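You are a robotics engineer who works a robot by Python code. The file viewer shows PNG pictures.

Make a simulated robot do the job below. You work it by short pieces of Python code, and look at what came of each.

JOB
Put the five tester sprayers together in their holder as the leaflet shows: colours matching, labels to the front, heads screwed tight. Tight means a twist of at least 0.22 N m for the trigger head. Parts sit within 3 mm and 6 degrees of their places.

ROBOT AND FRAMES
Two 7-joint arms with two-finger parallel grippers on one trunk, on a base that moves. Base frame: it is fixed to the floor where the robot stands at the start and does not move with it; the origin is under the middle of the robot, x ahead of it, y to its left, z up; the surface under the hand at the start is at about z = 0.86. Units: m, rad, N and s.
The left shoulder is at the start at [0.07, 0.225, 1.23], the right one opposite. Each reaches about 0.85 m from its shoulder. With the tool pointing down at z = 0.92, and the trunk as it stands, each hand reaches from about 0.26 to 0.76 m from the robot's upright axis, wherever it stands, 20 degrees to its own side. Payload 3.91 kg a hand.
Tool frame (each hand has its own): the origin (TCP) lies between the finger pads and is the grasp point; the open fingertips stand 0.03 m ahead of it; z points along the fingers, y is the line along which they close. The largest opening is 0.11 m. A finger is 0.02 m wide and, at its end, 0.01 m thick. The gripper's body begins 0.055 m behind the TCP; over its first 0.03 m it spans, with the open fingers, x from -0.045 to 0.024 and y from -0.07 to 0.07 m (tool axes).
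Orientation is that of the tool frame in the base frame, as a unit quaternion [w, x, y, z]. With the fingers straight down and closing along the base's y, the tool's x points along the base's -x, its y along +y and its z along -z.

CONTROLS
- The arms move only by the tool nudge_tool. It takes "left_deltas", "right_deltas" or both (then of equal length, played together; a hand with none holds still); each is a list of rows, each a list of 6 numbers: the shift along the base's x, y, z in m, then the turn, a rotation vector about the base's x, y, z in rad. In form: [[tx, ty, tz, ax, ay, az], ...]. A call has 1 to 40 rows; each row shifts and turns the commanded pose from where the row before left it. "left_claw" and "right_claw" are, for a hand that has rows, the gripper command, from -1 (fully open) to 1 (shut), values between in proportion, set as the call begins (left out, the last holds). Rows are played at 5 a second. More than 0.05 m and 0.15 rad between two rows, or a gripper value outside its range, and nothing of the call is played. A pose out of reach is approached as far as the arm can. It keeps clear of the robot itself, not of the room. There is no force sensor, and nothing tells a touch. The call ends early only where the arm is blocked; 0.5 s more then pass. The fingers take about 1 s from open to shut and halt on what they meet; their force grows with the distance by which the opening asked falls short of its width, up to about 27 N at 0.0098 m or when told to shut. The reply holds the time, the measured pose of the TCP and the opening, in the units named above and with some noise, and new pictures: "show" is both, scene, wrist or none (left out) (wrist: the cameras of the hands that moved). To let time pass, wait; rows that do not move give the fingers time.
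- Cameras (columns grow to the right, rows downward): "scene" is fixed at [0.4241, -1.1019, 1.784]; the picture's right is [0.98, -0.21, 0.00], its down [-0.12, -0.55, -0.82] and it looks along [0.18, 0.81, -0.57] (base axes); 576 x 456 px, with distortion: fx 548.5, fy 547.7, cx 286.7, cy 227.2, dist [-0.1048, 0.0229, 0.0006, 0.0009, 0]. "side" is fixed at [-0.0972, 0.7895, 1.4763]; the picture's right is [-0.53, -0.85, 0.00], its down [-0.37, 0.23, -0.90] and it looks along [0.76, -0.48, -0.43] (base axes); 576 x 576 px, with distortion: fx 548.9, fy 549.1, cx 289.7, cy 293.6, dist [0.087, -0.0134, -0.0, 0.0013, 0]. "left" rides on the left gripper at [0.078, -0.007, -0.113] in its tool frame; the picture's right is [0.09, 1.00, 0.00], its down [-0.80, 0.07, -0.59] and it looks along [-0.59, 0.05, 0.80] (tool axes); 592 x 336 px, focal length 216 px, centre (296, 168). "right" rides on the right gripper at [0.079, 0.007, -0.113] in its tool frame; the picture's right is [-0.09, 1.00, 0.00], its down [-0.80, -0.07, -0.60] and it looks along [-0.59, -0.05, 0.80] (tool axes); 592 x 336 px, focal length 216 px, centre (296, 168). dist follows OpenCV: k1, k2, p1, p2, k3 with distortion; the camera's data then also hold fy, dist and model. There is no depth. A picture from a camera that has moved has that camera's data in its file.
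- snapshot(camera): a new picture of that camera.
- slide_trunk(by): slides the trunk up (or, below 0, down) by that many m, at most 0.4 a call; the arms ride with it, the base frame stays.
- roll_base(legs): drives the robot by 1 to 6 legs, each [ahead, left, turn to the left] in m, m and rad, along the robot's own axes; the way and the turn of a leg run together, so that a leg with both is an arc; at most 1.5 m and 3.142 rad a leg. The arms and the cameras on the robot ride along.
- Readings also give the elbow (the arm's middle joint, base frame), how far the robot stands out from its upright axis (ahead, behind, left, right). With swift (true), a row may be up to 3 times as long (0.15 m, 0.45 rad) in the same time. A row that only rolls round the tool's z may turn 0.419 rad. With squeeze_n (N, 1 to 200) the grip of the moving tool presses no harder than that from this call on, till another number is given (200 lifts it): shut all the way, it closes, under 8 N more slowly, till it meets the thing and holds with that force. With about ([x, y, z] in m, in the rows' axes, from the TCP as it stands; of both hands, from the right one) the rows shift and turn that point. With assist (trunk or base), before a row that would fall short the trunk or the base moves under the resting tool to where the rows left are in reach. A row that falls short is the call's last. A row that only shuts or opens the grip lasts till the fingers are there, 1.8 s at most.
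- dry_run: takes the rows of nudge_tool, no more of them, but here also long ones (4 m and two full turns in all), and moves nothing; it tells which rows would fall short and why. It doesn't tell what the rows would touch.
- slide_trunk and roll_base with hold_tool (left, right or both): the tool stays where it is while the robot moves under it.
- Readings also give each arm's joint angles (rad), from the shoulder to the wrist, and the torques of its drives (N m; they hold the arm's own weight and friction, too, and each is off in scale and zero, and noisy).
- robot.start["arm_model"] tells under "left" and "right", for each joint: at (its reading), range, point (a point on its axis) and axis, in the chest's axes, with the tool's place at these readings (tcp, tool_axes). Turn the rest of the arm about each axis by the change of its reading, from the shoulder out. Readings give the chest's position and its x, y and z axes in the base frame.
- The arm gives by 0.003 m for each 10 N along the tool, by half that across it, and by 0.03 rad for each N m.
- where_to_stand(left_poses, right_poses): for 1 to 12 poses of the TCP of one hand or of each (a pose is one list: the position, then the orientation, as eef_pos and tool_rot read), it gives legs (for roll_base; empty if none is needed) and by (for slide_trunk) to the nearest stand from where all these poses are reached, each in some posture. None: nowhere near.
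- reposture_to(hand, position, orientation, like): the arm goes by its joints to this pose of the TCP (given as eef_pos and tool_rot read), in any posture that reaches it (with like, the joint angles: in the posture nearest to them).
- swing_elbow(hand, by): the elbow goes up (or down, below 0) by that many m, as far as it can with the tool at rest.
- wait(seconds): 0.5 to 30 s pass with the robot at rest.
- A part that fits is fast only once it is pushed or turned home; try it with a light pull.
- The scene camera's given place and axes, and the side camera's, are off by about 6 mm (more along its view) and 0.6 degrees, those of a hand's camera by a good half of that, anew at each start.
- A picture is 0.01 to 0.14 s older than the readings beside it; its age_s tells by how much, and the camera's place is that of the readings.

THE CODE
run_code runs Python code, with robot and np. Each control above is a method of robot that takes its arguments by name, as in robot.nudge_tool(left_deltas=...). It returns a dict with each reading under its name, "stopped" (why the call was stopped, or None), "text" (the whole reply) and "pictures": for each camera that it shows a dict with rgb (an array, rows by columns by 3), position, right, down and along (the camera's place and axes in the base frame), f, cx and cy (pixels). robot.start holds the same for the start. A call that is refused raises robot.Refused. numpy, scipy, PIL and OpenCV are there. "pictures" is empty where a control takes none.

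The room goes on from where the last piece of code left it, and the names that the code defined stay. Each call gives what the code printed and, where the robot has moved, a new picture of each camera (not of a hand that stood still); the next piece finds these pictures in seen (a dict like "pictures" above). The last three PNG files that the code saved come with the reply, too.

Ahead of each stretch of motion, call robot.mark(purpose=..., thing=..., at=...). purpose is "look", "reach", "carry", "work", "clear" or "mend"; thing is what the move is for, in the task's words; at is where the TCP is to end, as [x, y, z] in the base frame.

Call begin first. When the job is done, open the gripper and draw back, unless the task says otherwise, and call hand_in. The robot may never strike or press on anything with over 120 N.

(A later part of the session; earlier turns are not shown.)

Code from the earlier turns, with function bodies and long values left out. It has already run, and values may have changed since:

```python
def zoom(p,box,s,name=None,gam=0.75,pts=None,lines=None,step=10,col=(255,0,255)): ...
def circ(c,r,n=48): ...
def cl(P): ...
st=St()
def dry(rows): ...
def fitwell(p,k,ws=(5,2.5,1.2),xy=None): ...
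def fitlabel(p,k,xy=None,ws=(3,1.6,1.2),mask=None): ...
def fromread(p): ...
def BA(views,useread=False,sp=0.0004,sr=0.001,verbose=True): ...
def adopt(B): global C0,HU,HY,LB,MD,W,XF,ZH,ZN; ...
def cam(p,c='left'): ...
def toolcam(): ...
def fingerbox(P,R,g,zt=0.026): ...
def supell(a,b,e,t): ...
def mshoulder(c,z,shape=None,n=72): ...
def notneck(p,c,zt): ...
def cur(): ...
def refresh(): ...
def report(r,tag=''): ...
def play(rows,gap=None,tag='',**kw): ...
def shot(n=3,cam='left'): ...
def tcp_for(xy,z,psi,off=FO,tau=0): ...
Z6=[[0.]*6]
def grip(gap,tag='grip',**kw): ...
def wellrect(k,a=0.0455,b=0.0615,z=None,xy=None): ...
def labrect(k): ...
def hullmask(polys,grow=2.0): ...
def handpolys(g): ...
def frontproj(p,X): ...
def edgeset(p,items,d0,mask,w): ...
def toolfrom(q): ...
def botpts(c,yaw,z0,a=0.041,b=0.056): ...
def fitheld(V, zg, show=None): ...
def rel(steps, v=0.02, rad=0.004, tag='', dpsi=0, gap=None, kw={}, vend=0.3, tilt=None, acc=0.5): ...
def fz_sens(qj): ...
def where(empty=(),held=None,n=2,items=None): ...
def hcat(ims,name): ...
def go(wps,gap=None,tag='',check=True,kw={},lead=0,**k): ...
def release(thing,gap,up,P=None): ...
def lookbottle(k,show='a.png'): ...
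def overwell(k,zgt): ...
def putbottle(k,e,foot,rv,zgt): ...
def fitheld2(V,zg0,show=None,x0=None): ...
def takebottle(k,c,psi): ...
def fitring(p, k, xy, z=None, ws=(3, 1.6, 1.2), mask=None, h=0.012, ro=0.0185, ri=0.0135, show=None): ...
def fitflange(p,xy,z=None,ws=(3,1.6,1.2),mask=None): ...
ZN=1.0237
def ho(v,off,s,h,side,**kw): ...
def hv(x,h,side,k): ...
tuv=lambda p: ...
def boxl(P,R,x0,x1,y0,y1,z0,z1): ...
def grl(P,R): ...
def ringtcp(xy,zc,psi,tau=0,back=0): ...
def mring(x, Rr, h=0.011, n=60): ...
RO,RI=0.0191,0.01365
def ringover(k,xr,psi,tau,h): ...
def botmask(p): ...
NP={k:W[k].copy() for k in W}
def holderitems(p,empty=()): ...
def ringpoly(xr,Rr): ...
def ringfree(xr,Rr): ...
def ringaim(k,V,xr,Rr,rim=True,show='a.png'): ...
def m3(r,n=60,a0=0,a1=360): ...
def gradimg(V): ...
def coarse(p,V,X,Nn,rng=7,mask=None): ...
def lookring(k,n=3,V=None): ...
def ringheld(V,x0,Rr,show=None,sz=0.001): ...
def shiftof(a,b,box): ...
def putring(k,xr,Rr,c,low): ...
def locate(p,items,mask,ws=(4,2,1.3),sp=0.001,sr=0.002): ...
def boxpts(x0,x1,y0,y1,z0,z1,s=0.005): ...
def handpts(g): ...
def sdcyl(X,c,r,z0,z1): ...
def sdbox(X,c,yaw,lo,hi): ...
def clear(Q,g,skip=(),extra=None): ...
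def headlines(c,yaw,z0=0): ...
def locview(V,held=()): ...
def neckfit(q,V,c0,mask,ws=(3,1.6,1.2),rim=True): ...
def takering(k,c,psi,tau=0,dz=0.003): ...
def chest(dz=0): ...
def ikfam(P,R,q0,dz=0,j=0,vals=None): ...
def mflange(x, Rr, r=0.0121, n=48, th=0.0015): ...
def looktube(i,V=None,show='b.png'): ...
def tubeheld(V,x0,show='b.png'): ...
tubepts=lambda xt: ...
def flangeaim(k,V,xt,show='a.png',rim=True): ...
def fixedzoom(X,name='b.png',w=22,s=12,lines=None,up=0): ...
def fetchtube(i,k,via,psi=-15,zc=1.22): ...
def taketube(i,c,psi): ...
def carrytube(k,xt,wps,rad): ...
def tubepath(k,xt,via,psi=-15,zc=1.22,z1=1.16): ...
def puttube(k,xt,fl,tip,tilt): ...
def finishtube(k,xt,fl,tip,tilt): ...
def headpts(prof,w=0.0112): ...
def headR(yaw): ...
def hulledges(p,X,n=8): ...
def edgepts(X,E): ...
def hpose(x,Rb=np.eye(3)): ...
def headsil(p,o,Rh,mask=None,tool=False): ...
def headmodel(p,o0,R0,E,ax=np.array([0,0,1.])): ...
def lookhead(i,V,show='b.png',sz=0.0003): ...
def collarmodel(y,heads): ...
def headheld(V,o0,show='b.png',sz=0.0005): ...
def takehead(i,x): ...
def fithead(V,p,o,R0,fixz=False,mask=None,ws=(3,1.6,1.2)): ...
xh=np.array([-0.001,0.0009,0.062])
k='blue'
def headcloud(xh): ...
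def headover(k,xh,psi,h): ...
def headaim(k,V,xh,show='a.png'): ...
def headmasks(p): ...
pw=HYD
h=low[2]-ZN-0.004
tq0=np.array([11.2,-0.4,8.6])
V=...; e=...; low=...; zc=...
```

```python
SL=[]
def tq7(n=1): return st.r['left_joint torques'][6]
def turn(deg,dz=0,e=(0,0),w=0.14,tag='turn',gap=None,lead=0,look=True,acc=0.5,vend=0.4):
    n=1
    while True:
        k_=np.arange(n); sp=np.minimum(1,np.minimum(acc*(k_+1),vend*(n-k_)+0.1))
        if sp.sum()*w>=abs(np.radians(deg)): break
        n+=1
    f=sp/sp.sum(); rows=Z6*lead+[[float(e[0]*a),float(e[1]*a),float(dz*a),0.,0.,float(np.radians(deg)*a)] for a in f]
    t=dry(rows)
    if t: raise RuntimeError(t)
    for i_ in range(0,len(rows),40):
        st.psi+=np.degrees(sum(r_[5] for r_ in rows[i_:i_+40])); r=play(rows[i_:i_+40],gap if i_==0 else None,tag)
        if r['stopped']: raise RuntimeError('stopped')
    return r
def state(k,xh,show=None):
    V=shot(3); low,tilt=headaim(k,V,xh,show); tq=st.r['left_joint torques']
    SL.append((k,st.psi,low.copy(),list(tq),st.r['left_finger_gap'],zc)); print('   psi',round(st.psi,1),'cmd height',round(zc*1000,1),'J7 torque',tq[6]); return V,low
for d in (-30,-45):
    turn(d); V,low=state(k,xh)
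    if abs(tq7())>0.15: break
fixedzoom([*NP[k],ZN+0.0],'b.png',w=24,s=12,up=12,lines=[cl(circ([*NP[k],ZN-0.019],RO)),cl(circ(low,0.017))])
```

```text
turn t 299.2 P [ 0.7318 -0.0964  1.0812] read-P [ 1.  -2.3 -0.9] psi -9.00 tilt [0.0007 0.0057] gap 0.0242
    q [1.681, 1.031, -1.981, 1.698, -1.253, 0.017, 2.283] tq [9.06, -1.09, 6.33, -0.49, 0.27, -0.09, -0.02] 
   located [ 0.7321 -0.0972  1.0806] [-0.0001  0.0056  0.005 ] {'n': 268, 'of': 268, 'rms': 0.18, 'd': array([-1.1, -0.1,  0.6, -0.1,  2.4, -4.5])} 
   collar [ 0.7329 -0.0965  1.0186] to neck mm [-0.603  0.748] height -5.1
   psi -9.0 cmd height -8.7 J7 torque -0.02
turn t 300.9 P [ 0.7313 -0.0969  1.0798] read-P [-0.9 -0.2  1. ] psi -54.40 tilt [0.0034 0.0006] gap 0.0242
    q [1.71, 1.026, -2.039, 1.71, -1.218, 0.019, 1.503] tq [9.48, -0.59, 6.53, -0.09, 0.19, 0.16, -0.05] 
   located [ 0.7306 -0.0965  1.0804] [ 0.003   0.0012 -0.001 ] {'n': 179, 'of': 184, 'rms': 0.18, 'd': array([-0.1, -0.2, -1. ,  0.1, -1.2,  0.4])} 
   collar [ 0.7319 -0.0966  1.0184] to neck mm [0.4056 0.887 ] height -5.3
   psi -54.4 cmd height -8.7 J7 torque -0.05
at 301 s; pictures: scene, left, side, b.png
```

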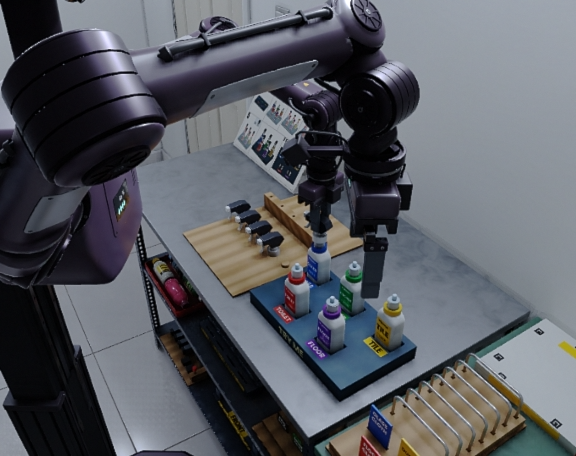

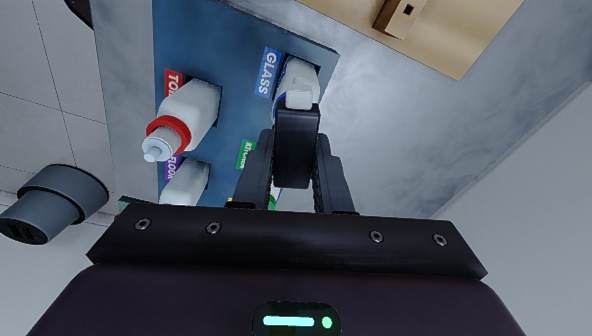

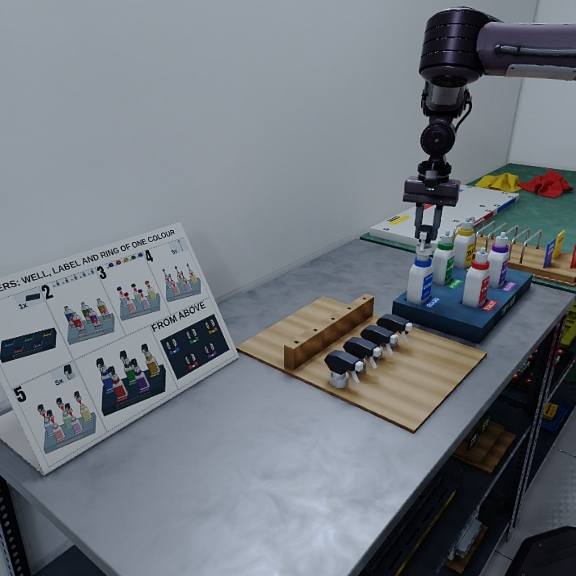

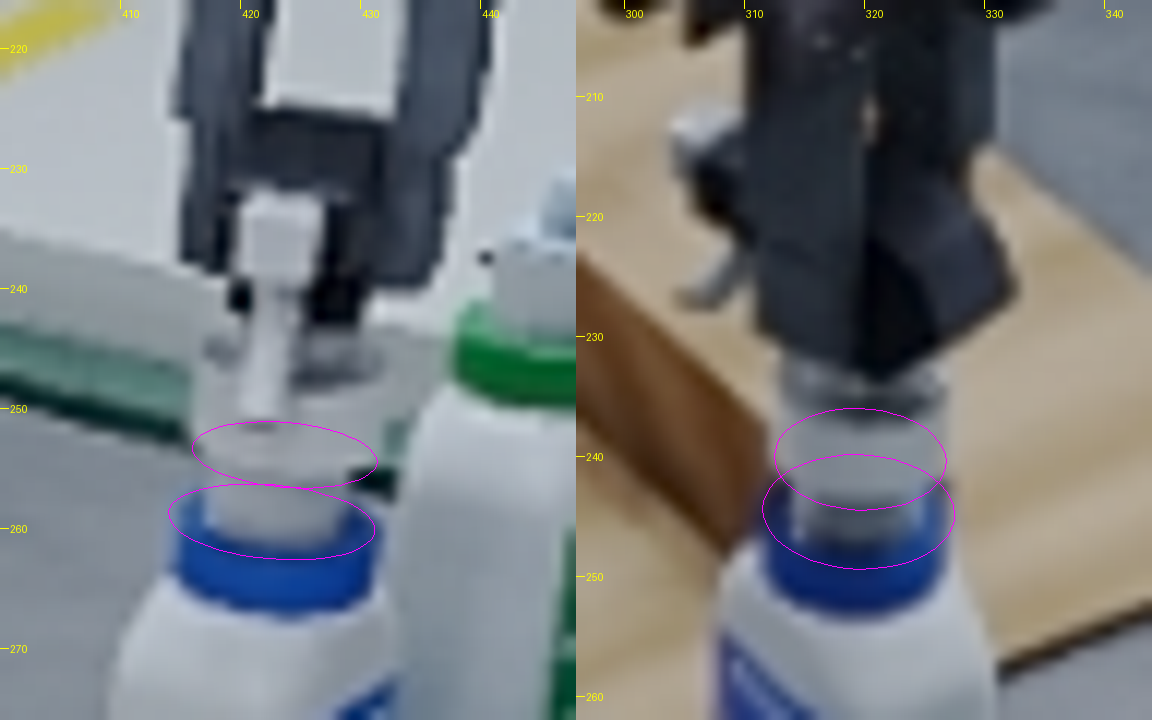

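```python
for d in (-45,-45,-45):
    dz=min(0,(low[2]-ZN-0.003)-zc); zc+=dz
    turn(d,dz); V,low=state(k,xh)
    if abs(tq7())>0.13 or st.r['left_finger_gap']>0.025: break
fixedzoom([*NP[k],ZN+0.0],'b.png',w=24,s=12,up=12,lines=[cl(circ([*NP[k],ZN-0.019],RO)),cl(circ(low,0.017))])
```

```text
turn t 302.8 P [ 0.7319 -0.0954  1.0811] read-P [ 1.9 -1.9 -0.7] psi -99.10 tilt [0.0048 0.0013] gap 0.0242
    q [1.808, 0.995, -2.171, 1.719, -1.159, 0.065, 0.752] tq [9.5, -1.4, 6.58, -0.36, 0.16, 0.47, 0.08] 
   located [ 0.7323 -0.0976  1.0804] [ 0.0033  0.0003 -0.0001] {'n': 145, 'of': 173, 'rms': 0.29, 'd': array([ 0.5,  1.1,  1.9, -1.5,  0.8,  0.7])} 
   collar [ 0.7331 -0.0985  1.0184] to neck mm [-0.7733  2.7886] height -5.3
   psi -99.1 cmd height -8.7 J7 torque 0.08
turn t 304.4 P [ 0.733  -0.0967  1.0805] read-P [ 0.8 -0.1 -1.8] psi -143.88 tilt [ 0.0056 -0.0013] gap 0.0242
    q [1.833, 0.988, -2.197, 1.724, -1.15, 0.073, -0.021] tq [9.76, -2.26, 6.3, -0.49, 0.01, 0.6, -0.05] 
   located [ 0.7296 -0.0973  1.0794] [ 0.007   0.0018 -0.0005] {'n': 145, 'of': 164, 'rms': 0.2, 'd': array([-1.4,  1.5,  2.7, -1.5, -2.8, -1.5])} 
   collar [ 0.7292 -0.0981  1.0174] to neck mm [3.0799 2.3927] height -6.3
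   psi -143.9 cmd height -8.7 J7 torque -0.05
turn t 306.0 P [ 0.7345 -0.0965  1.0794] read-P [-0.5 -0.7 -1.1] psi -189.08 tilt [ 0.0054 -0.0024] gap 0.0242
    q [1.824, 0.986, -2.197, 1.721, -1.141, 0.07, -0.812] tq [9.54, -1.13, 6.07, -0.48, -0.13, 0.18, -0.05] 
   located [ 0.7337 -0.0962  1.0793] [ 0.0061 -0.001  -0.0002] {'n': 167, 'of': 167, 'rms': 0.16, 'd': array([-0.2,  0.4,  0.6, -1.4, -0.6, -0.2])} 
   collar [ 0.7327 -0.0965  1.0173] to neck mm [-0.3735  0.7894] height -6.4
   psi -189.1 cmd height -9.3 J7 torque -0.05
at 306 s; pictures: scene, left, side, b.png
```

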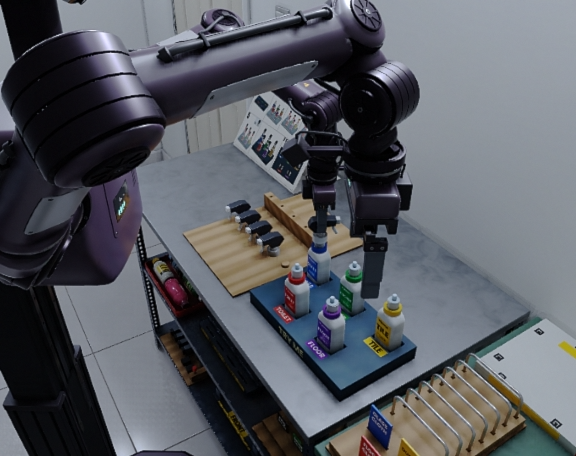

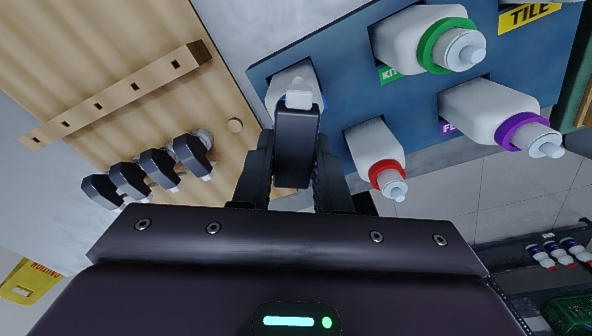

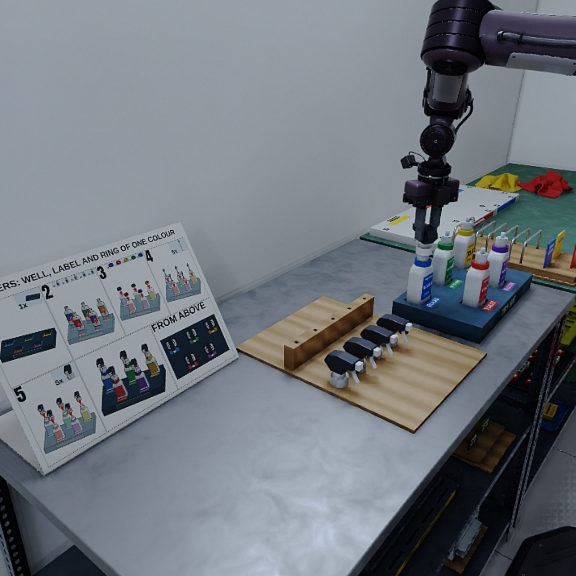

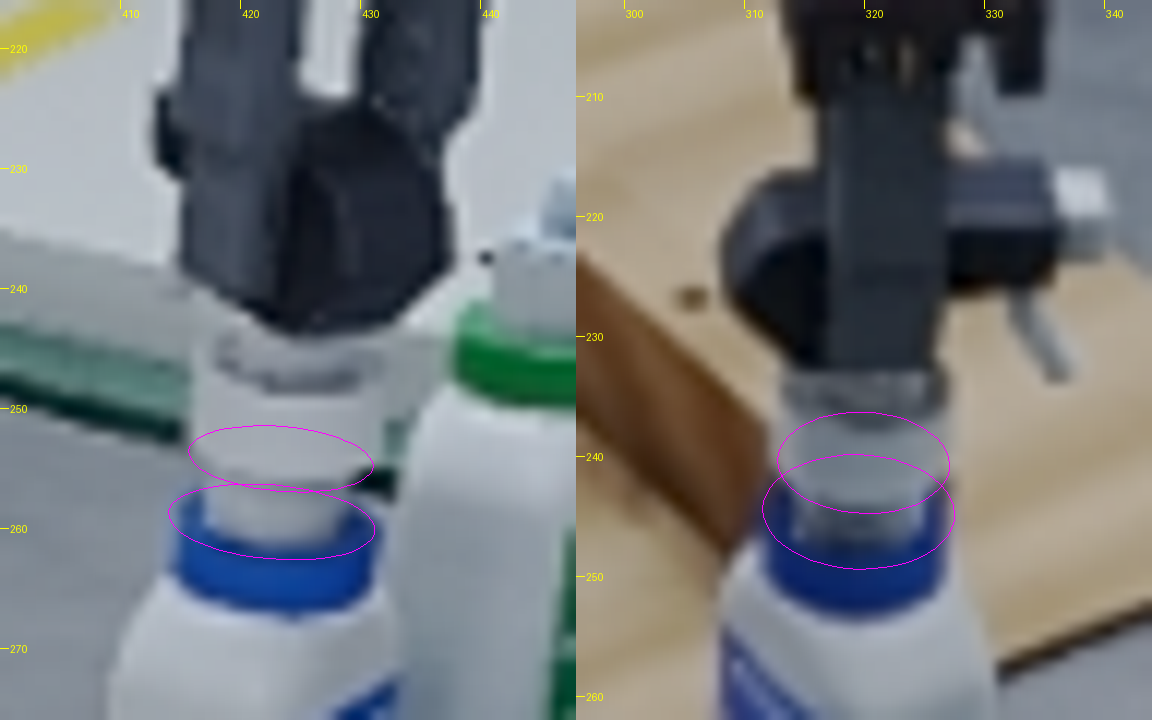

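```python
print(st.r["left joints allow a turn about the tool's z of"])
for d in (-40,-40,-40):
    dz=min(0,(low[2]-ZN-0.003)-zc); zc+=dz
    turn(d,dz); V,low=state(k,xh)
    if abs(tq7())>0.13 or st.r['left_finger_gap']>0.025: break
print(st.r["left joints allow a turn about the tool's z of"])
fixedzoom([*NP[k],ZN+0.0],'b.png',w=24,s=12,up=12,lines=[cl(circ([*NP[k],ZN-0.019],RO)),cl(circ(low,0.017))])
```

```text
[2.269, -3.84]
turn t 307.7 P [ 0.7332 -0.098   1.0791] read-P [-0.3  0.4 -0.9] psi -229.12 tilt [-0.0021 -0.0068] gap 0.0242
    q [1.822, 0.997, -2.192, 1.728, -1.138, 0.065, -1.511] tq [9.82, -1.35, 6.36, -0.89, 0.05, 0.17, -0.03] 
   located [ 0.7332 -0.0964  1.0786] [-0.0002 -0.0071  0.0014] {'n': 104, 'of': 104, 'rms': 0.16, 'd': array([-1. ,  0.4,  1. , -1.1, -0.5, -2.1])} 
   collar [ 0.7323 -0.0963  1.0166] to neck mm [0.0141 0.5414] height -7.1
   psi -229.1 cmd height -9.4 J7 torque -0.03
turn t 309.6 P [ 0.7325 -0.0972  1.0789] read-P [ 0.1 -0.1 -1. ] psi -269.51 tilt [-0.0042 -0.0053] gap 0.0242
    q [1.822, 0.998, -2.194, 1.726, -1.136, 0.07, -2.22] tq [9.71, -1.15, 6.14, -0.74, -0.09, -0.04, -0.07] 
   located [ 0.7329 -0.0972  1.079 ] [-0.004  -0.006   0.0002] {'n': 126, 'of': 126, 'rms': 0.16, 'd': array([-0.3,  0. , -0.1, -0.2, -0.4, -0.6])} 
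   collar [ 0.7324 -0.0965  1.017 ] to neck mm [-0.0947  0.7128] height -6.7
   psi -269.5 cmd height -10.1 J7 torque -0.07
turn t 311.2 P [ 0.7334 -0.0972  1.0786] read-P [-1.5  0.8 -0.3] psi -309.08 tilt [-0.0069 -0.0038] gap 0.0242
    q [1.868, 0.979, -2.26, 1.73, -1.103, 0.094, -2.896] tq [9.88, -2.2, 6.02, -1.1, 0.01, 0.0, -0.01] 
   located [ 0.7323 -0.0977  1.0791] [-0.0072 -0.0032  0.0019] {'n': 107, 'of': 107, 'rms': 0.25, 'd': array([ 0.4, -0.5, -1. ,  0.6,  1.3, -1.3])} 
   collar [ 0.7325 -0.0968  1.0171] to neck mm [-0.1782  1.0695] height -6.6
   psi -309.1 cmd height -10.1 J7 torque -0.01
[0.175, -5.934]
at 311 s; pictures: scene, left, side, b.png
```

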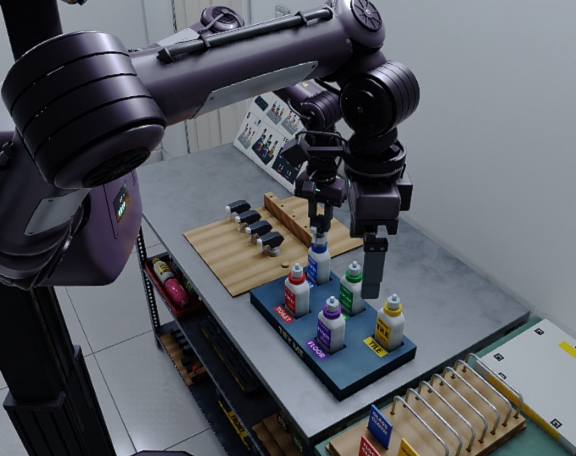

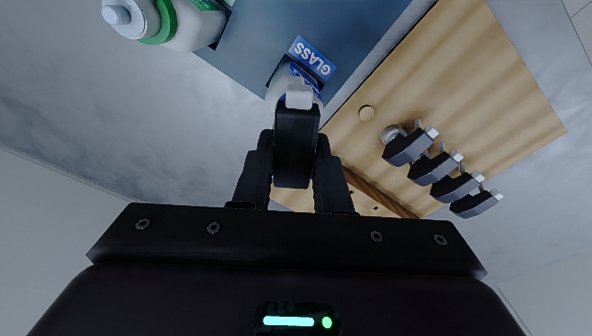

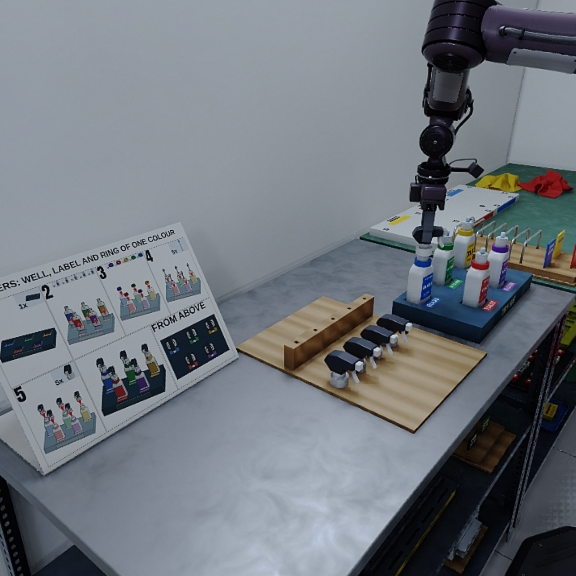

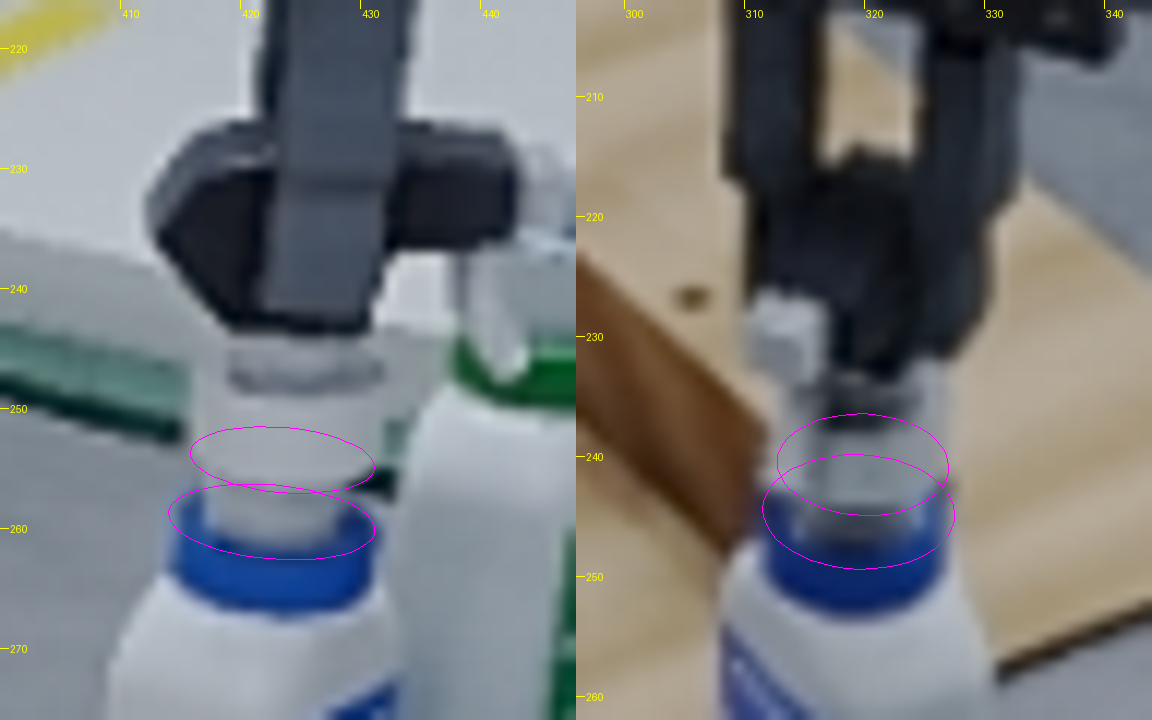

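```python
def swing(deg,w=0.36,tag='swing back',gap=None):
    return turn(deg,w=w,tag=tag,gap=gap,acc=0.35,vend=0.3)
up=(low[2]-ZN)-zc-0.0005; zc+=up
play([[0,0,float(up),0,0,0]]+Z6*0,0.11,'open')
if st.r['left_finger_gap']<0.105: grip(0.11,'open')
print(st.r['left_finger_gap'])
if st.r['left_finger_gap']>0.105:
    swing(180)
    V=shot(3); zoom(V,(200,60,390,220),5,'a.png',gam=0.6)
```

```text
open t 312.2 P [ 0.7323 -0.097   1.0793] read-P [-0.3  0.7 -0.7] psi -309.27 tilt [-0.0026 -0.0016] gap 0.1098
    q [1.869, 0.977, -2.258, 1.733, -1.108, 0.093, -2.896] tq [10.8, -1.66, 8.15, -0.94, -0.05, 0.09, 0.0] 
0.1098
swing back t 314.8 P [ 0.7324 -0.0966  1.0778] read-P [-0.7  0.7  0.3] psi -129.04 tilt [0.0001 0.0074] gap 0.1098
    q [1.618, 1.044, -1.915, 1.695, -1.269, -0.012, 0.175] tq [11.29, -0.2, 8.82, -0.38, -0.13, -0.01, 0.04]
at 315 s; pictures: scene, left, side, a.png
```

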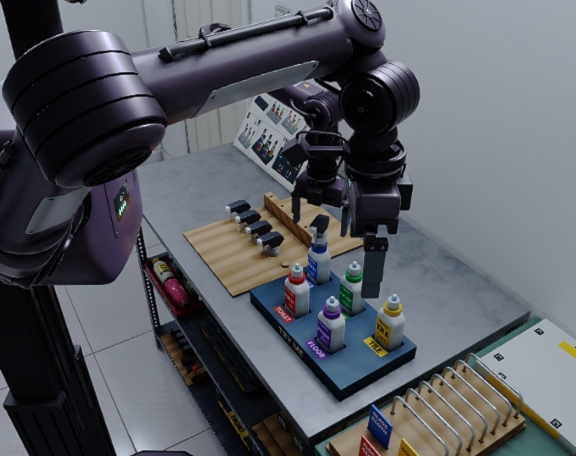

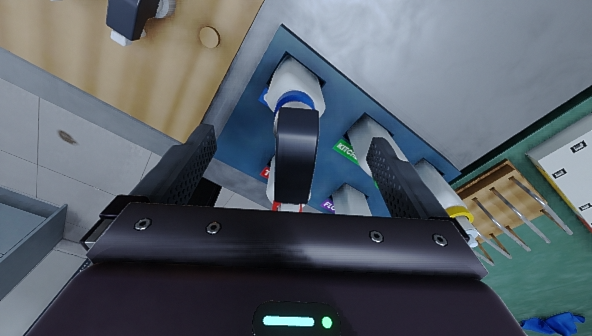

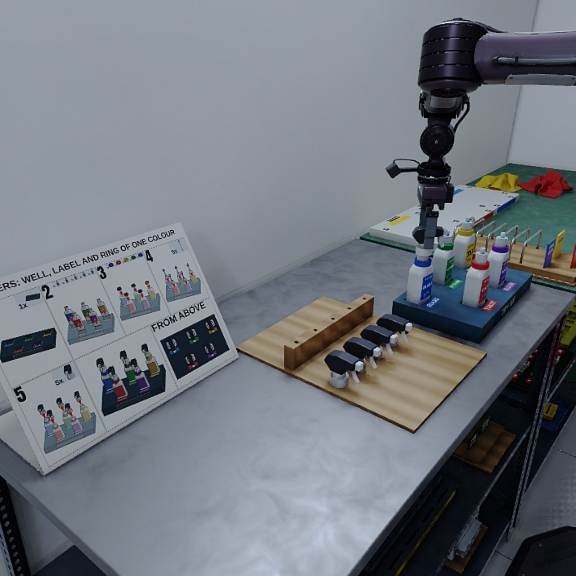

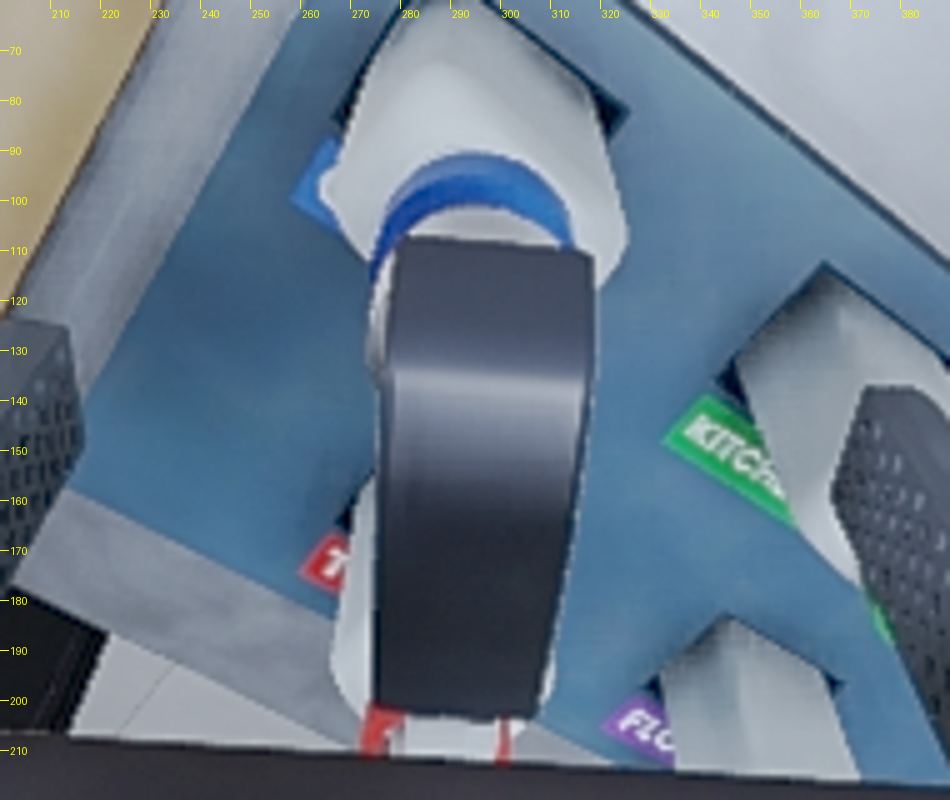

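```python
grip(0,squeeze_n=200); OFFS=180
xh=np.array([0.0003,0.001,0.0612]); V,low=state(k,xh); zc=low[2]-ZN
for d in (-25,-25,-35,-40,-40):
    dz=min(0,(low[2]-ZN-0.0015)-zc); zc+=dz
    turn(d,dz); V,low=state(k,xh); print('   turned',round(20.7-(st.psi-OFFS),1))
    if abs(tq7())>0.13 or st.r['left_finger_gap']>0.025: break
fixedzoom([*NP[k],ZN+0.0],'b.png',w=24,s=12,up=12,lines=[cl(circ([*NP[k],ZN-0.019],RO)),cl(circ(low,0.017))])
```

```text
grip t 316.3 P [ 0.7305 -0.0962  1.0781] read-P [ 1.3 -2.  -0.4] psi -129.19 tilt [0.0041 0.004 ] gap 0.0242
    q [1.616, 1.045, -1.911, 1.7, -1.271, -0.017, 0.175] tq [11.3, -0.36, 8.29, -0.63, -0.09, 0.03, 0.02] 
   located [ 0.7282 -0.0966  1.078 ] [ 0.0034  0.0059 -0.0014] {'n': 137, 'of': 149, 'rms': 0.18, 'd': array([-1.5,  1. ,  1.1, -1.7, -1.7,  0.5])} 
   collar [ 0.7288 -0.0968  1.0168] to neck mm [3.4999 1.0637] height -6.9
   psi -129.2 cmd height -7.1 J7 torque 0.02
turn t 317.6 P [ 0.7312 -0.0963  1.0787] read-P [ 1.  -1.9 -1.3] psi -154.23 tilt [0.0081 0.0035] gap 0.0245
    q [1.634, 1.038, -1.937, 1.7, -1.262, -0.012, -0.258] tq [10.67, -0.76, 7.39, -0.37, -0.05, 0.1, -0.03] 
   located [ 0.7278 -0.0972  1.0779] [0.0088 0.0065 0.0003] {'n': 142, 'of': 173, 'rms': 0.24, 'd': array([-0.8,  1.8,  2.6, -2.3, -1.6, -1.5])} 
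   collar [ 0.7281 -0.0974  1.0167] to neck mm [4.1597 1.6328] height -7.0
   psi -154.2 cmd height -8.4 J7 torque -0.03
   turned 354.9
turn t 318.8 P [ 0.7322 -0.0965  1.0781] read-P [ 1.2 -1.5 -0.3] psi -179.33 tilt [0.0065 0.0026] gap 0.0245
    q [1.7, 1.028, -2.016, 1.709, -1.232, 0.016, -0.679] tq [11.15, -0.71, 8.71, -0.82, 0.06, 0.06, 0.02] 
   located [ 0.732  -0.0955  1.0777] [ 0.0081  0.0036 -0.0006] {'n': 164, 'of': 164, 'rms': 0.17, 'd': array([-0.8, -0.2,  0.4, -0.8, -1.7, -0.5])} 
   collar [ 0.7321 -0.096   1.0165] to neck mm [0.2053 0.2058] height -7.2
   psi -179.3 cmd height -8.5 J7 torque 0.02
   turned 380.0
turn t 320.3 P [ 0.7321 -0.0957  1.0772] read-P [ 1.  -2.1  0.3] psi -214.17 tilt [ 0.0074 -0.0057] gap 0.0245
    q [1.728, 1.026, -2.058, 1.719, -1.211, 0.019, -1.276] tq [11.61, -1.27, 8.31, -0.44, -0.14, 0.45, -0.08] 
   located [ 0.7316 -0.0954  1.0769] [ 0.0078 -0.005   0.0029] {'n': 113, 'of': 113, 'rms': 0.22, 'd': array([-0.3,  0.1,  0.6, -0.8,  1.7, -2.3])} 
   collar [ 0.7316 -0.0959  1.0157] to neck mm [0.6758 0.1555] height -8.0
   psi -214.2 cmd height -8.7 J7 torque -0.08
   turned 414.9
turn t 322.1 P [ 0.7334 -0.0951  1.0777] read-P [-0.8 -2.4 -0. ] psi -254.38 tilt [ 0.0051 -0.0057] gap 0.0245
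    q [1.789, 1.007, -2.142, 1.724, -1.169, 0.047, -1.962] tq [9.76, -0.52, 7.38, 0.17, -0.18, 0.66, -0.1] 
   located [ 0.7331 -0.0956  1.0772] [ 0.0047 -0.0062  0.001 ] {'n': 103, 'of': 103, 'rms': 0.2, 'd': array([ 0.4, -0.5,  0.1,  0.5,  0.3, -1. ])} 
   collar [ 0.7326 -0.0959  1.016 ] to neck mm [-0.3063  0.1342] height -7.7
   psi -254.4 cmd height -9.5 J7 torque -0.1
   turned 455.1
turn t 323.8 P [ 0.7331 -0.0978  1.0766] read-P [-0.4 -0.1  0.8] psi -294.69 tilt [-0.0003 -0.0092] gap 0.0245
    q [1.826, 0.99, -2.21, 1.728, -1.126, 0.063, -2.651] tq [11.2, -1.2, 7.62, 0.04, -0.13, 0.6, -0.06] 
   located [ 0.7328 -0.0969  1.0776] [ 0.001  -0.0088 -0.0003] {'n': 110, 'of': 110, 'rms': 0.14, 'd': array([ 0.5,  1. , -0.3, -1.1,  0.5,  0.8])} 
   collar [ 0.7323 -0.0967  1.0164] to neck mm [-0.0661  0.9866] height -7.3
   psi -294.7 cmd height -9.5 J7 torque -0.06
   turned 495.4
at 324 s; pictures: scene, left, side, b.png
```

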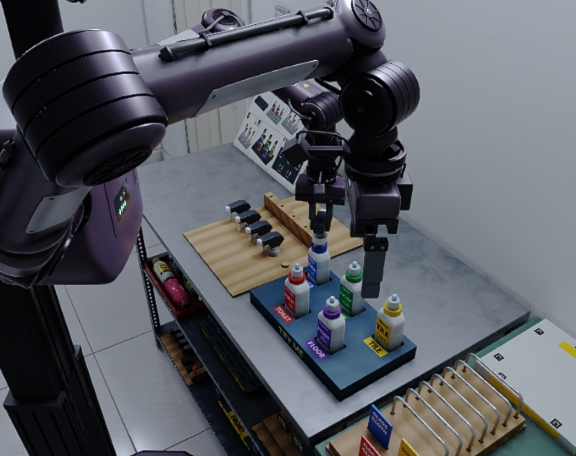

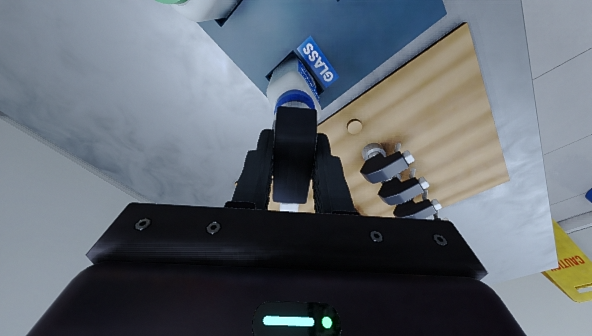

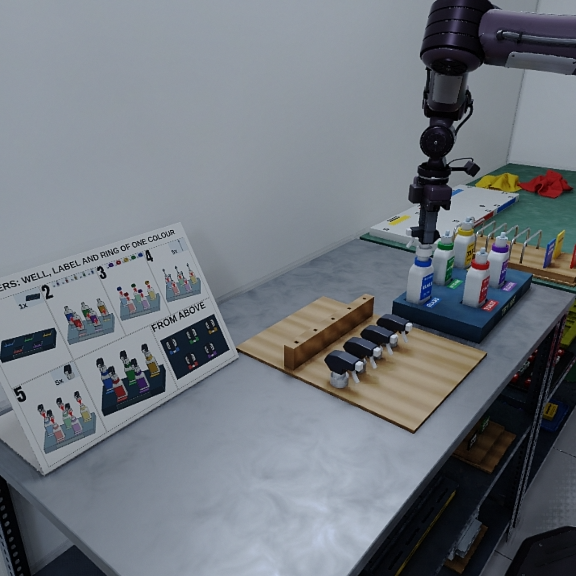

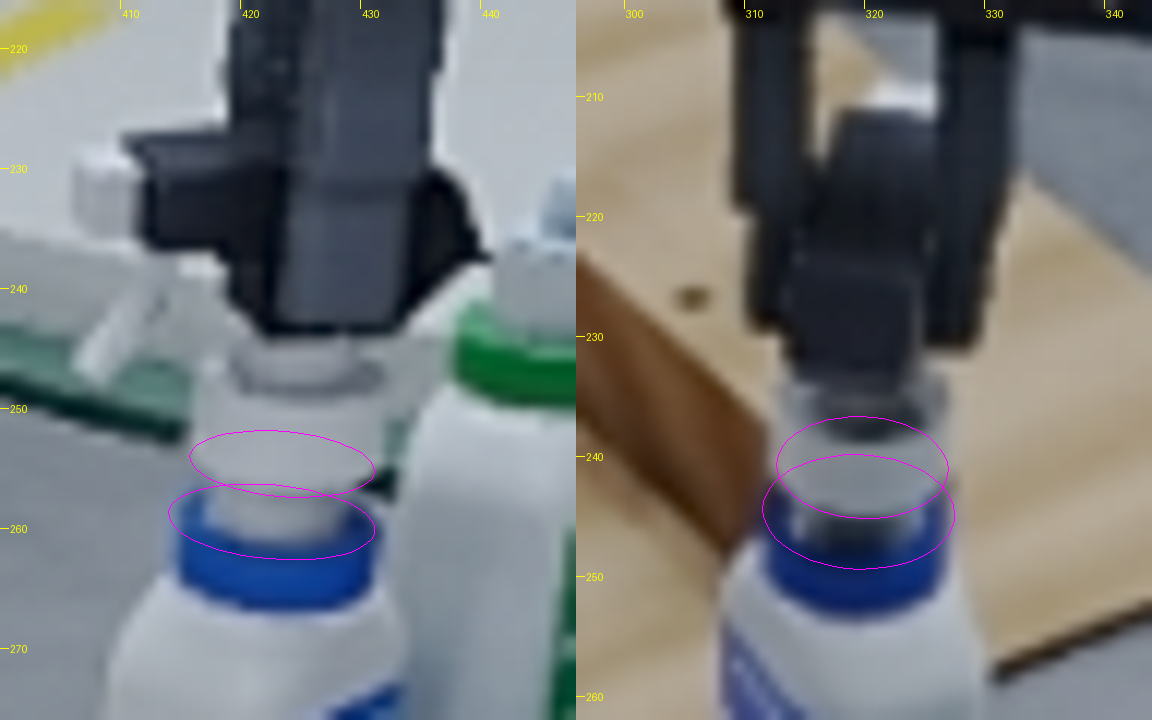

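```python
turn(-18); V,low=state(k,xh); HANG=st.psi-OFFS; print('   turned',round(20.7-HANG,1),st.r["left joints allow a turn about the tool's z of"])
if abs(tq7())<0.14:
    up=max(0,(low[2]-ZN)-zc); zc+=up
    play([[0,0,float(up),0,0,0]],0.11,'open')
    if st.r['left_finger_gap']>0.105:
        swing(340); print(st.r["left joints allow a turn about the tool's z of"])
        V=shot(3); zoom(V,(200,60,390,220),5,'a.png',gam=0.6)
        fixedzoom([*NP[k],ZN+0.0],'b.png',w=24,s=12,up=12)
```

```text
turn t 324.9 P [ 0.7336 -0.0968  1.077 ] read-P [-0.9 -1.   0.3] psi -312.20 tilt [ 0.     -0.0072] gap 0.0245
    q [1.866, 0.976, -2.267, 1.735, -1.096, 0.082, -2.944] tq [10.63, -2.0, 6.86, -0.18, -0.35, 0.66, -0.03] 
   located [ 0.733  -0.0971  1.0771] [ 0.     -0.0066  0.0002] {'n': 108, 'of': 108, 'rms': 0.22, 'd': array([ 0.2, -0.4, -0.4,  0.3,  0.5,  0.1])} 
   collar [ 0.7325 -0.0967  1.0159] to neck mm [-0.1981  0.906 ] height -7.8
   psi -312.2 cmd height -9.5 J7 torque -0.03
   turned 512.9 [0.0, -6.109]
open t 325.9 P [ 0.732  -0.096   1.0784] read-P [-1.  -2.1 -0.8] psi -312.19 tilt [-0.0013 -0.0026] gap 0.1098
    q [1.868, 0.977, -2.265, 1.733, -1.101, 0.089, -2.946] tq [11.18, -2.16, 7.89, -1.0, -0.03, 0.15, 0.01] 
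swing back t 330.0 P [ 0.7322 -0.0967  1.0789] read-P [ 0.7 -0.9 -0.7] psi 28.06 tilt [-0.0015 -0.0016] gap 0.1098
    q [1.426, 1.068, -1.644, 1.681, -1.374, -0.093, 2.878] tq [10.97, 0.57, 9.13, 0.14, -0.1, 0.06, 0.01] 
[5.934, -0.175]
at 330 s; pictures: scene, left, side, a.png, b.png
```

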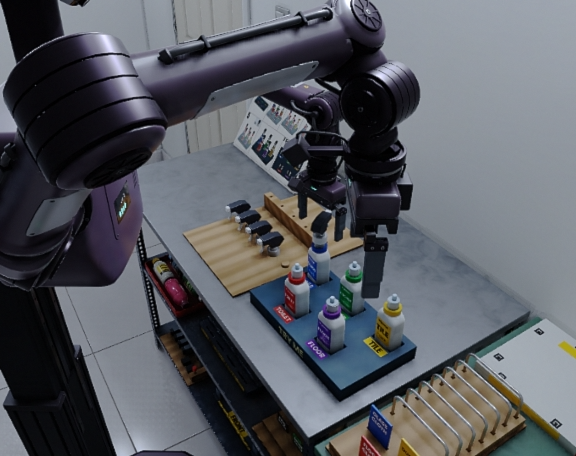

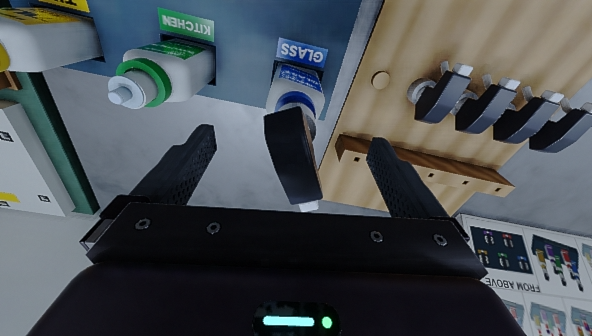

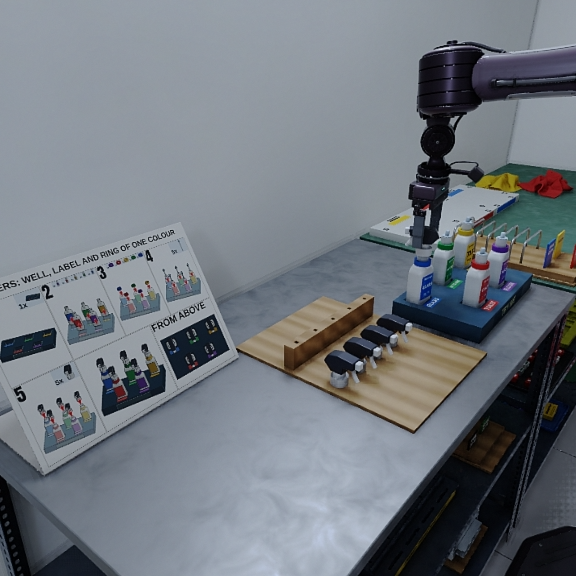

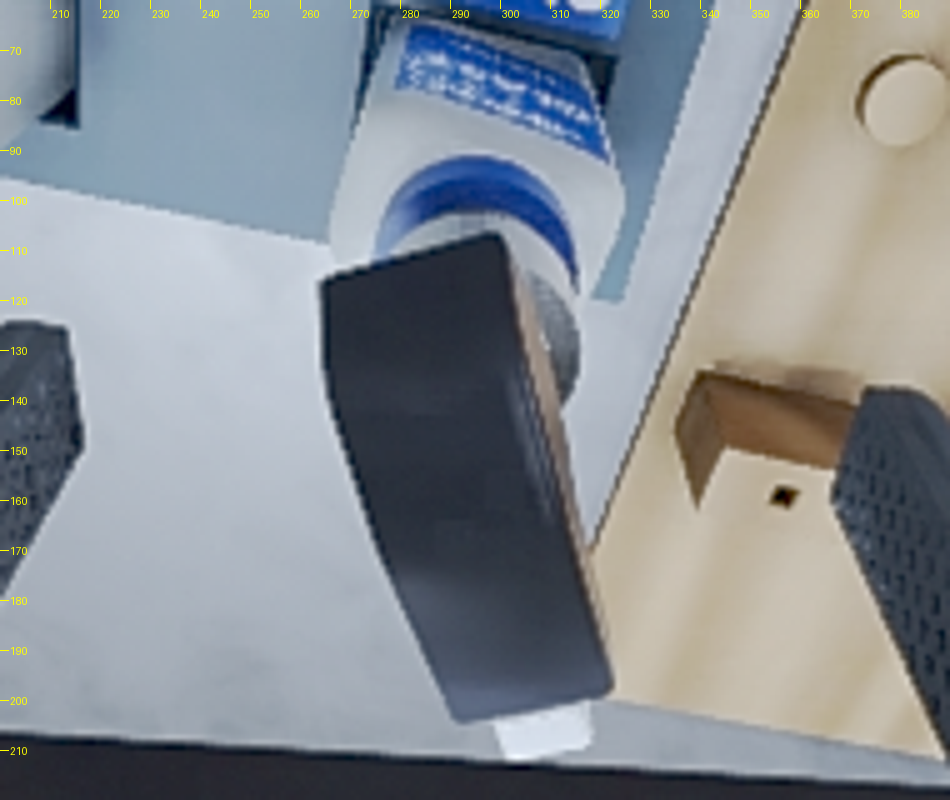

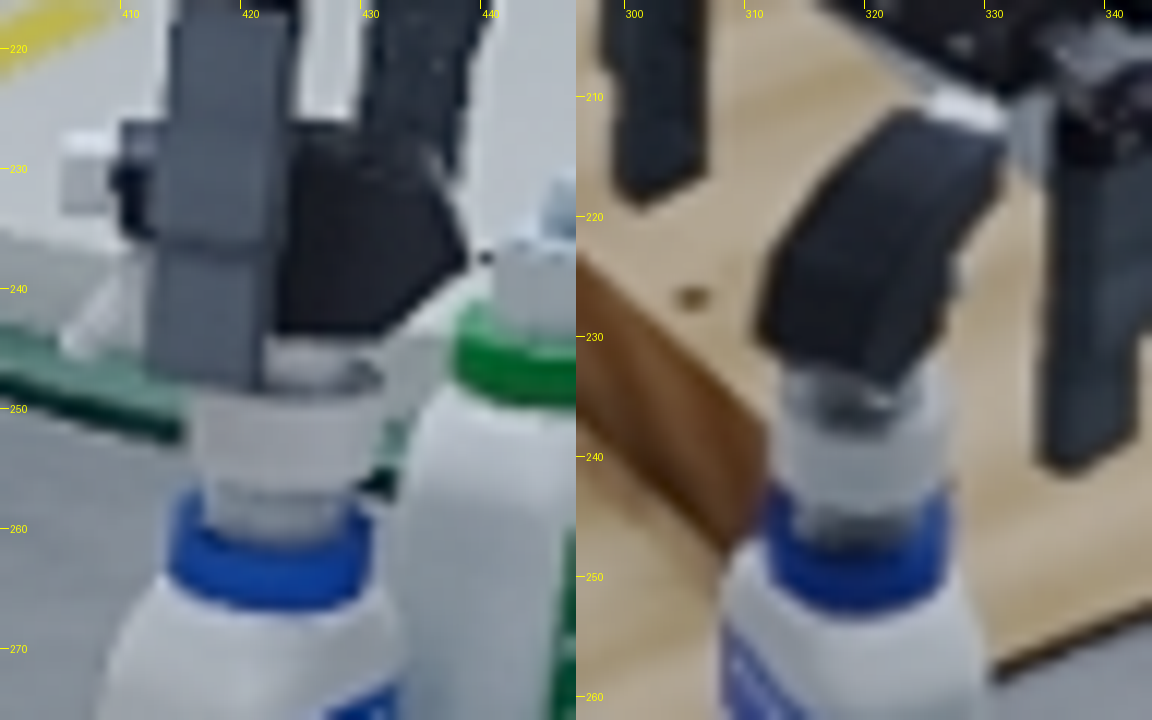

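```python
grip(0,squeeze_n=200); OFFS=540
xh=np.array([0.0003,0.001,0.0625]); V,low=state(k,xh); zc=low[2]-ZN
if st.r['left_finger_gap']<0.025:
  for d in (-20,-35,-40,-40,-35,-20):
    dz=min(0,(low[2]-ZN-0.0018)-zc); zc+=dz
    turn(d,dz); V,low=state(k,xh); print('   turned',round(20.7-(st.psi-OFFS),1))
    if abs(tq7())>0.14 or st.r['left_finger_gap']>0.025: break
fixedzoom([*NP[k],ZN+0.0],'b.png',w=24,s=12,up=12,lines=[cl(circ([*NP[k],ZN-0.019],RO)),cl(circ(low,0.017))])
```

```text
grip t 331.6 P [ 0.7323 -0.0982  1.0785] read-P [ 0.1  0.6 -0.1] psi 27.87 tilt [-0.0038  0.0037] gap 0.0242
    q [1.424, 1.066, -1.642, 1.677, -1.375, -0.091, 2.871] tq [10.78, 0.9, 8.29, 0.14, 0.06, 0.16, 0.02] 
   located [ 0.7322 -0.098   1.0782] [-0.003   0.0039 -0.0006] {'n': 173, 'of': 173, 'rms': 0.2, 'd': array([ 0.1, -0.2,  0.2, -0.3,  0.3,  1. ])} 
   collar [ 0.7312 -0.0975  1.0157] to neck mm [1.0319 1.736 ] height -8.0
   psi 27.9 cmd height -7.8 J7 torque 0.02
turn t 332.8 P [ 0.7305 -0.0967  1.0788] read-P [ 1.8 -0.7 -0.8] psi 7.85 tilt [-0.0024 -0.0011] gap 0.0242
    q [1.438, 1.066, -1.674, 1.681, -1.356, -0.089, 2.529] tq [9.6, 0.49, 7.03, 0.48, 0.06, 0.19, -0.04] 
   located [ 0.7307 -0.0976  1.078 ] [-0.0025 -0.0014  0.0021] {'n': 207, 'of': 208, 'rms': 0.21, 'd': array([-1. , -0.5,  0.7, -0.3,  1.1, -1.7])} 
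   collar [ 0.7303 -0.0968  1.0155] to neck mm [1.9498 1.0465] height -8.2
   psi 7.9 cmd height -9.8 J7 torque -0.04
   turned 552.8
turn t 334.4 P [ 0.7321 -0.0976  1.0778] read-P [ 1.4  0.2 -0.1] psi -27.20 tilt [0.0002 0.0058] gap 0.0242
    q [1.466, 1.056, -1.719, 1.67, -1.339, -0.075, 1.916] tq [9.39, 0.96, 7.09, -0.12, 0.17, 0.09, -0.05] 
   located [ 0.7316 -0.0971  1.0775] [ 0.0004  0.0065 -0.0003] {'n': 275, 'of': 280, 'rms': 0.2, 'd': array([ 0.3, -0.6, -0.2,  0.7, -0.2,  0.1])} 
   collar [ 0.7314 -0.096   1.015 ] to neck mm [0.8874 0.2944] height -8.7
   psi -27.2 cmd height -10.0 J7 torque -0.05
   turned 587.9
turn t 336.2 P [ 0.7316 -0.0971  1.0782] read-P [ 1.7  0.  -0.8] psi -67.30 tilt [0.004  0.0022] gap 0.0242
    q [1.552, 1.054, -1.82, 1.689, -1.309, -0.045, 1.239] tq [9.63, -0.72, 7.55, 0.66, 0.17, 0.62, 0.07] 
   located [ 0.731  -0.0963  1.0778] [0.0046 0.0028 0.    ] {'n': 171, 'of': 180, 'rms': 0.17, 'd': array([-0.1, -0.9, -0.3,  0.8, -0.1, -0.1])} 
   collar [ 0.7317 -0.0954  1.0153] to neck mm [ 0.6295 -0.376 ] height -8.4
   psi -67.3 cmd height -10.5 J7 torque 0.07
   turned 628.0
turn t 337.9 P [ 0.7319 -0.0964  1.0777] read-P [ 0.7  0.3 -1.5] psi -107.14 tilt [ 0.0047 -0.0008] gap 0.0242
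    q [1.574, 1.051, -1.854, 1.695, -1.293, -0.04, 0.55] tq [9.86, -0.2, 7.26, 0.12, 0.27, 0.76, -0.02] 
   located [ 0.7318 -0.097   1.0765] [ 0.005  -0.001   0.0001] {'n': 157, 'of': 178, 'rms': 0.27, 'd': array([-0. , -0.3,  1.3,  0.3,  0.1, -0. ])} 
   collar [ 0.7329 -0.0967  1.014 ] to neck mm [-0.587   0.9108] height -9.7
   psi -107.1 cmd height -10.5 J7 torque -0.02
   turned 667.8
turn t 339.4 P [ 0.7329 -0.0974  1.0771] read-P [ 0.1  1.1 -1.2] psi -142.12 tilt [ 0.0042 -0.0046] gap 0.0242
    q [1.59, 1.044, -1.894, 1.691, -1.264, -0.037, -0.059] tq [9.48, -0.06, 6.82, 0.48, -0.03, 0.76, -0.06] 
   located [ 0.7292 -0.0967  1.0766] [ 0.0058 -0.0012 -0.0017] {'n': 142, 'of': 160, 'rms': 0.2, 'd': array([-2.5,  1.3,  1.8, -1.4, -3.8, -0.7])} 
   collar [ 0.7301 -0.0969  1.0141] to neck mm [2.1328 1.1686] height -9.6
   psi -142.1 cmd height -11.5 J7 torque -0.06
   turned 702.8
turn t 340.4 P [ 0.7319 -0.0972  1.0761] read-P [1.5 0.8 0.5] psi -162.00 tilt [ 0.0082 -0.0061] gap 0.0242
    q [1.649, 1.033, -1.965, 1.7, -1.239, -0.014, -0.387] tq [9.54, -0.3, 6.35, 0.34, -0.13, 0.64, -0.02] 
   located [ 0.7289 -0.0976  1.0762] [ 0.0087 -0.0033  0.0008] {'n': 136, 'of': 171, 'rms': 0.24, 'd': array([-0.6,  2. ,  1.7, -2.4, -0.8, -1.6])} 
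   collar [ 0.7297 -0.0979  1.0137] to neck mm [2.588  2.1721] height -10.0
   psi -162.0 cmd height -11.5 J7 torque -0.02
   turned 722.7
at 340 s; pictures: scene, left, side, b.png
```

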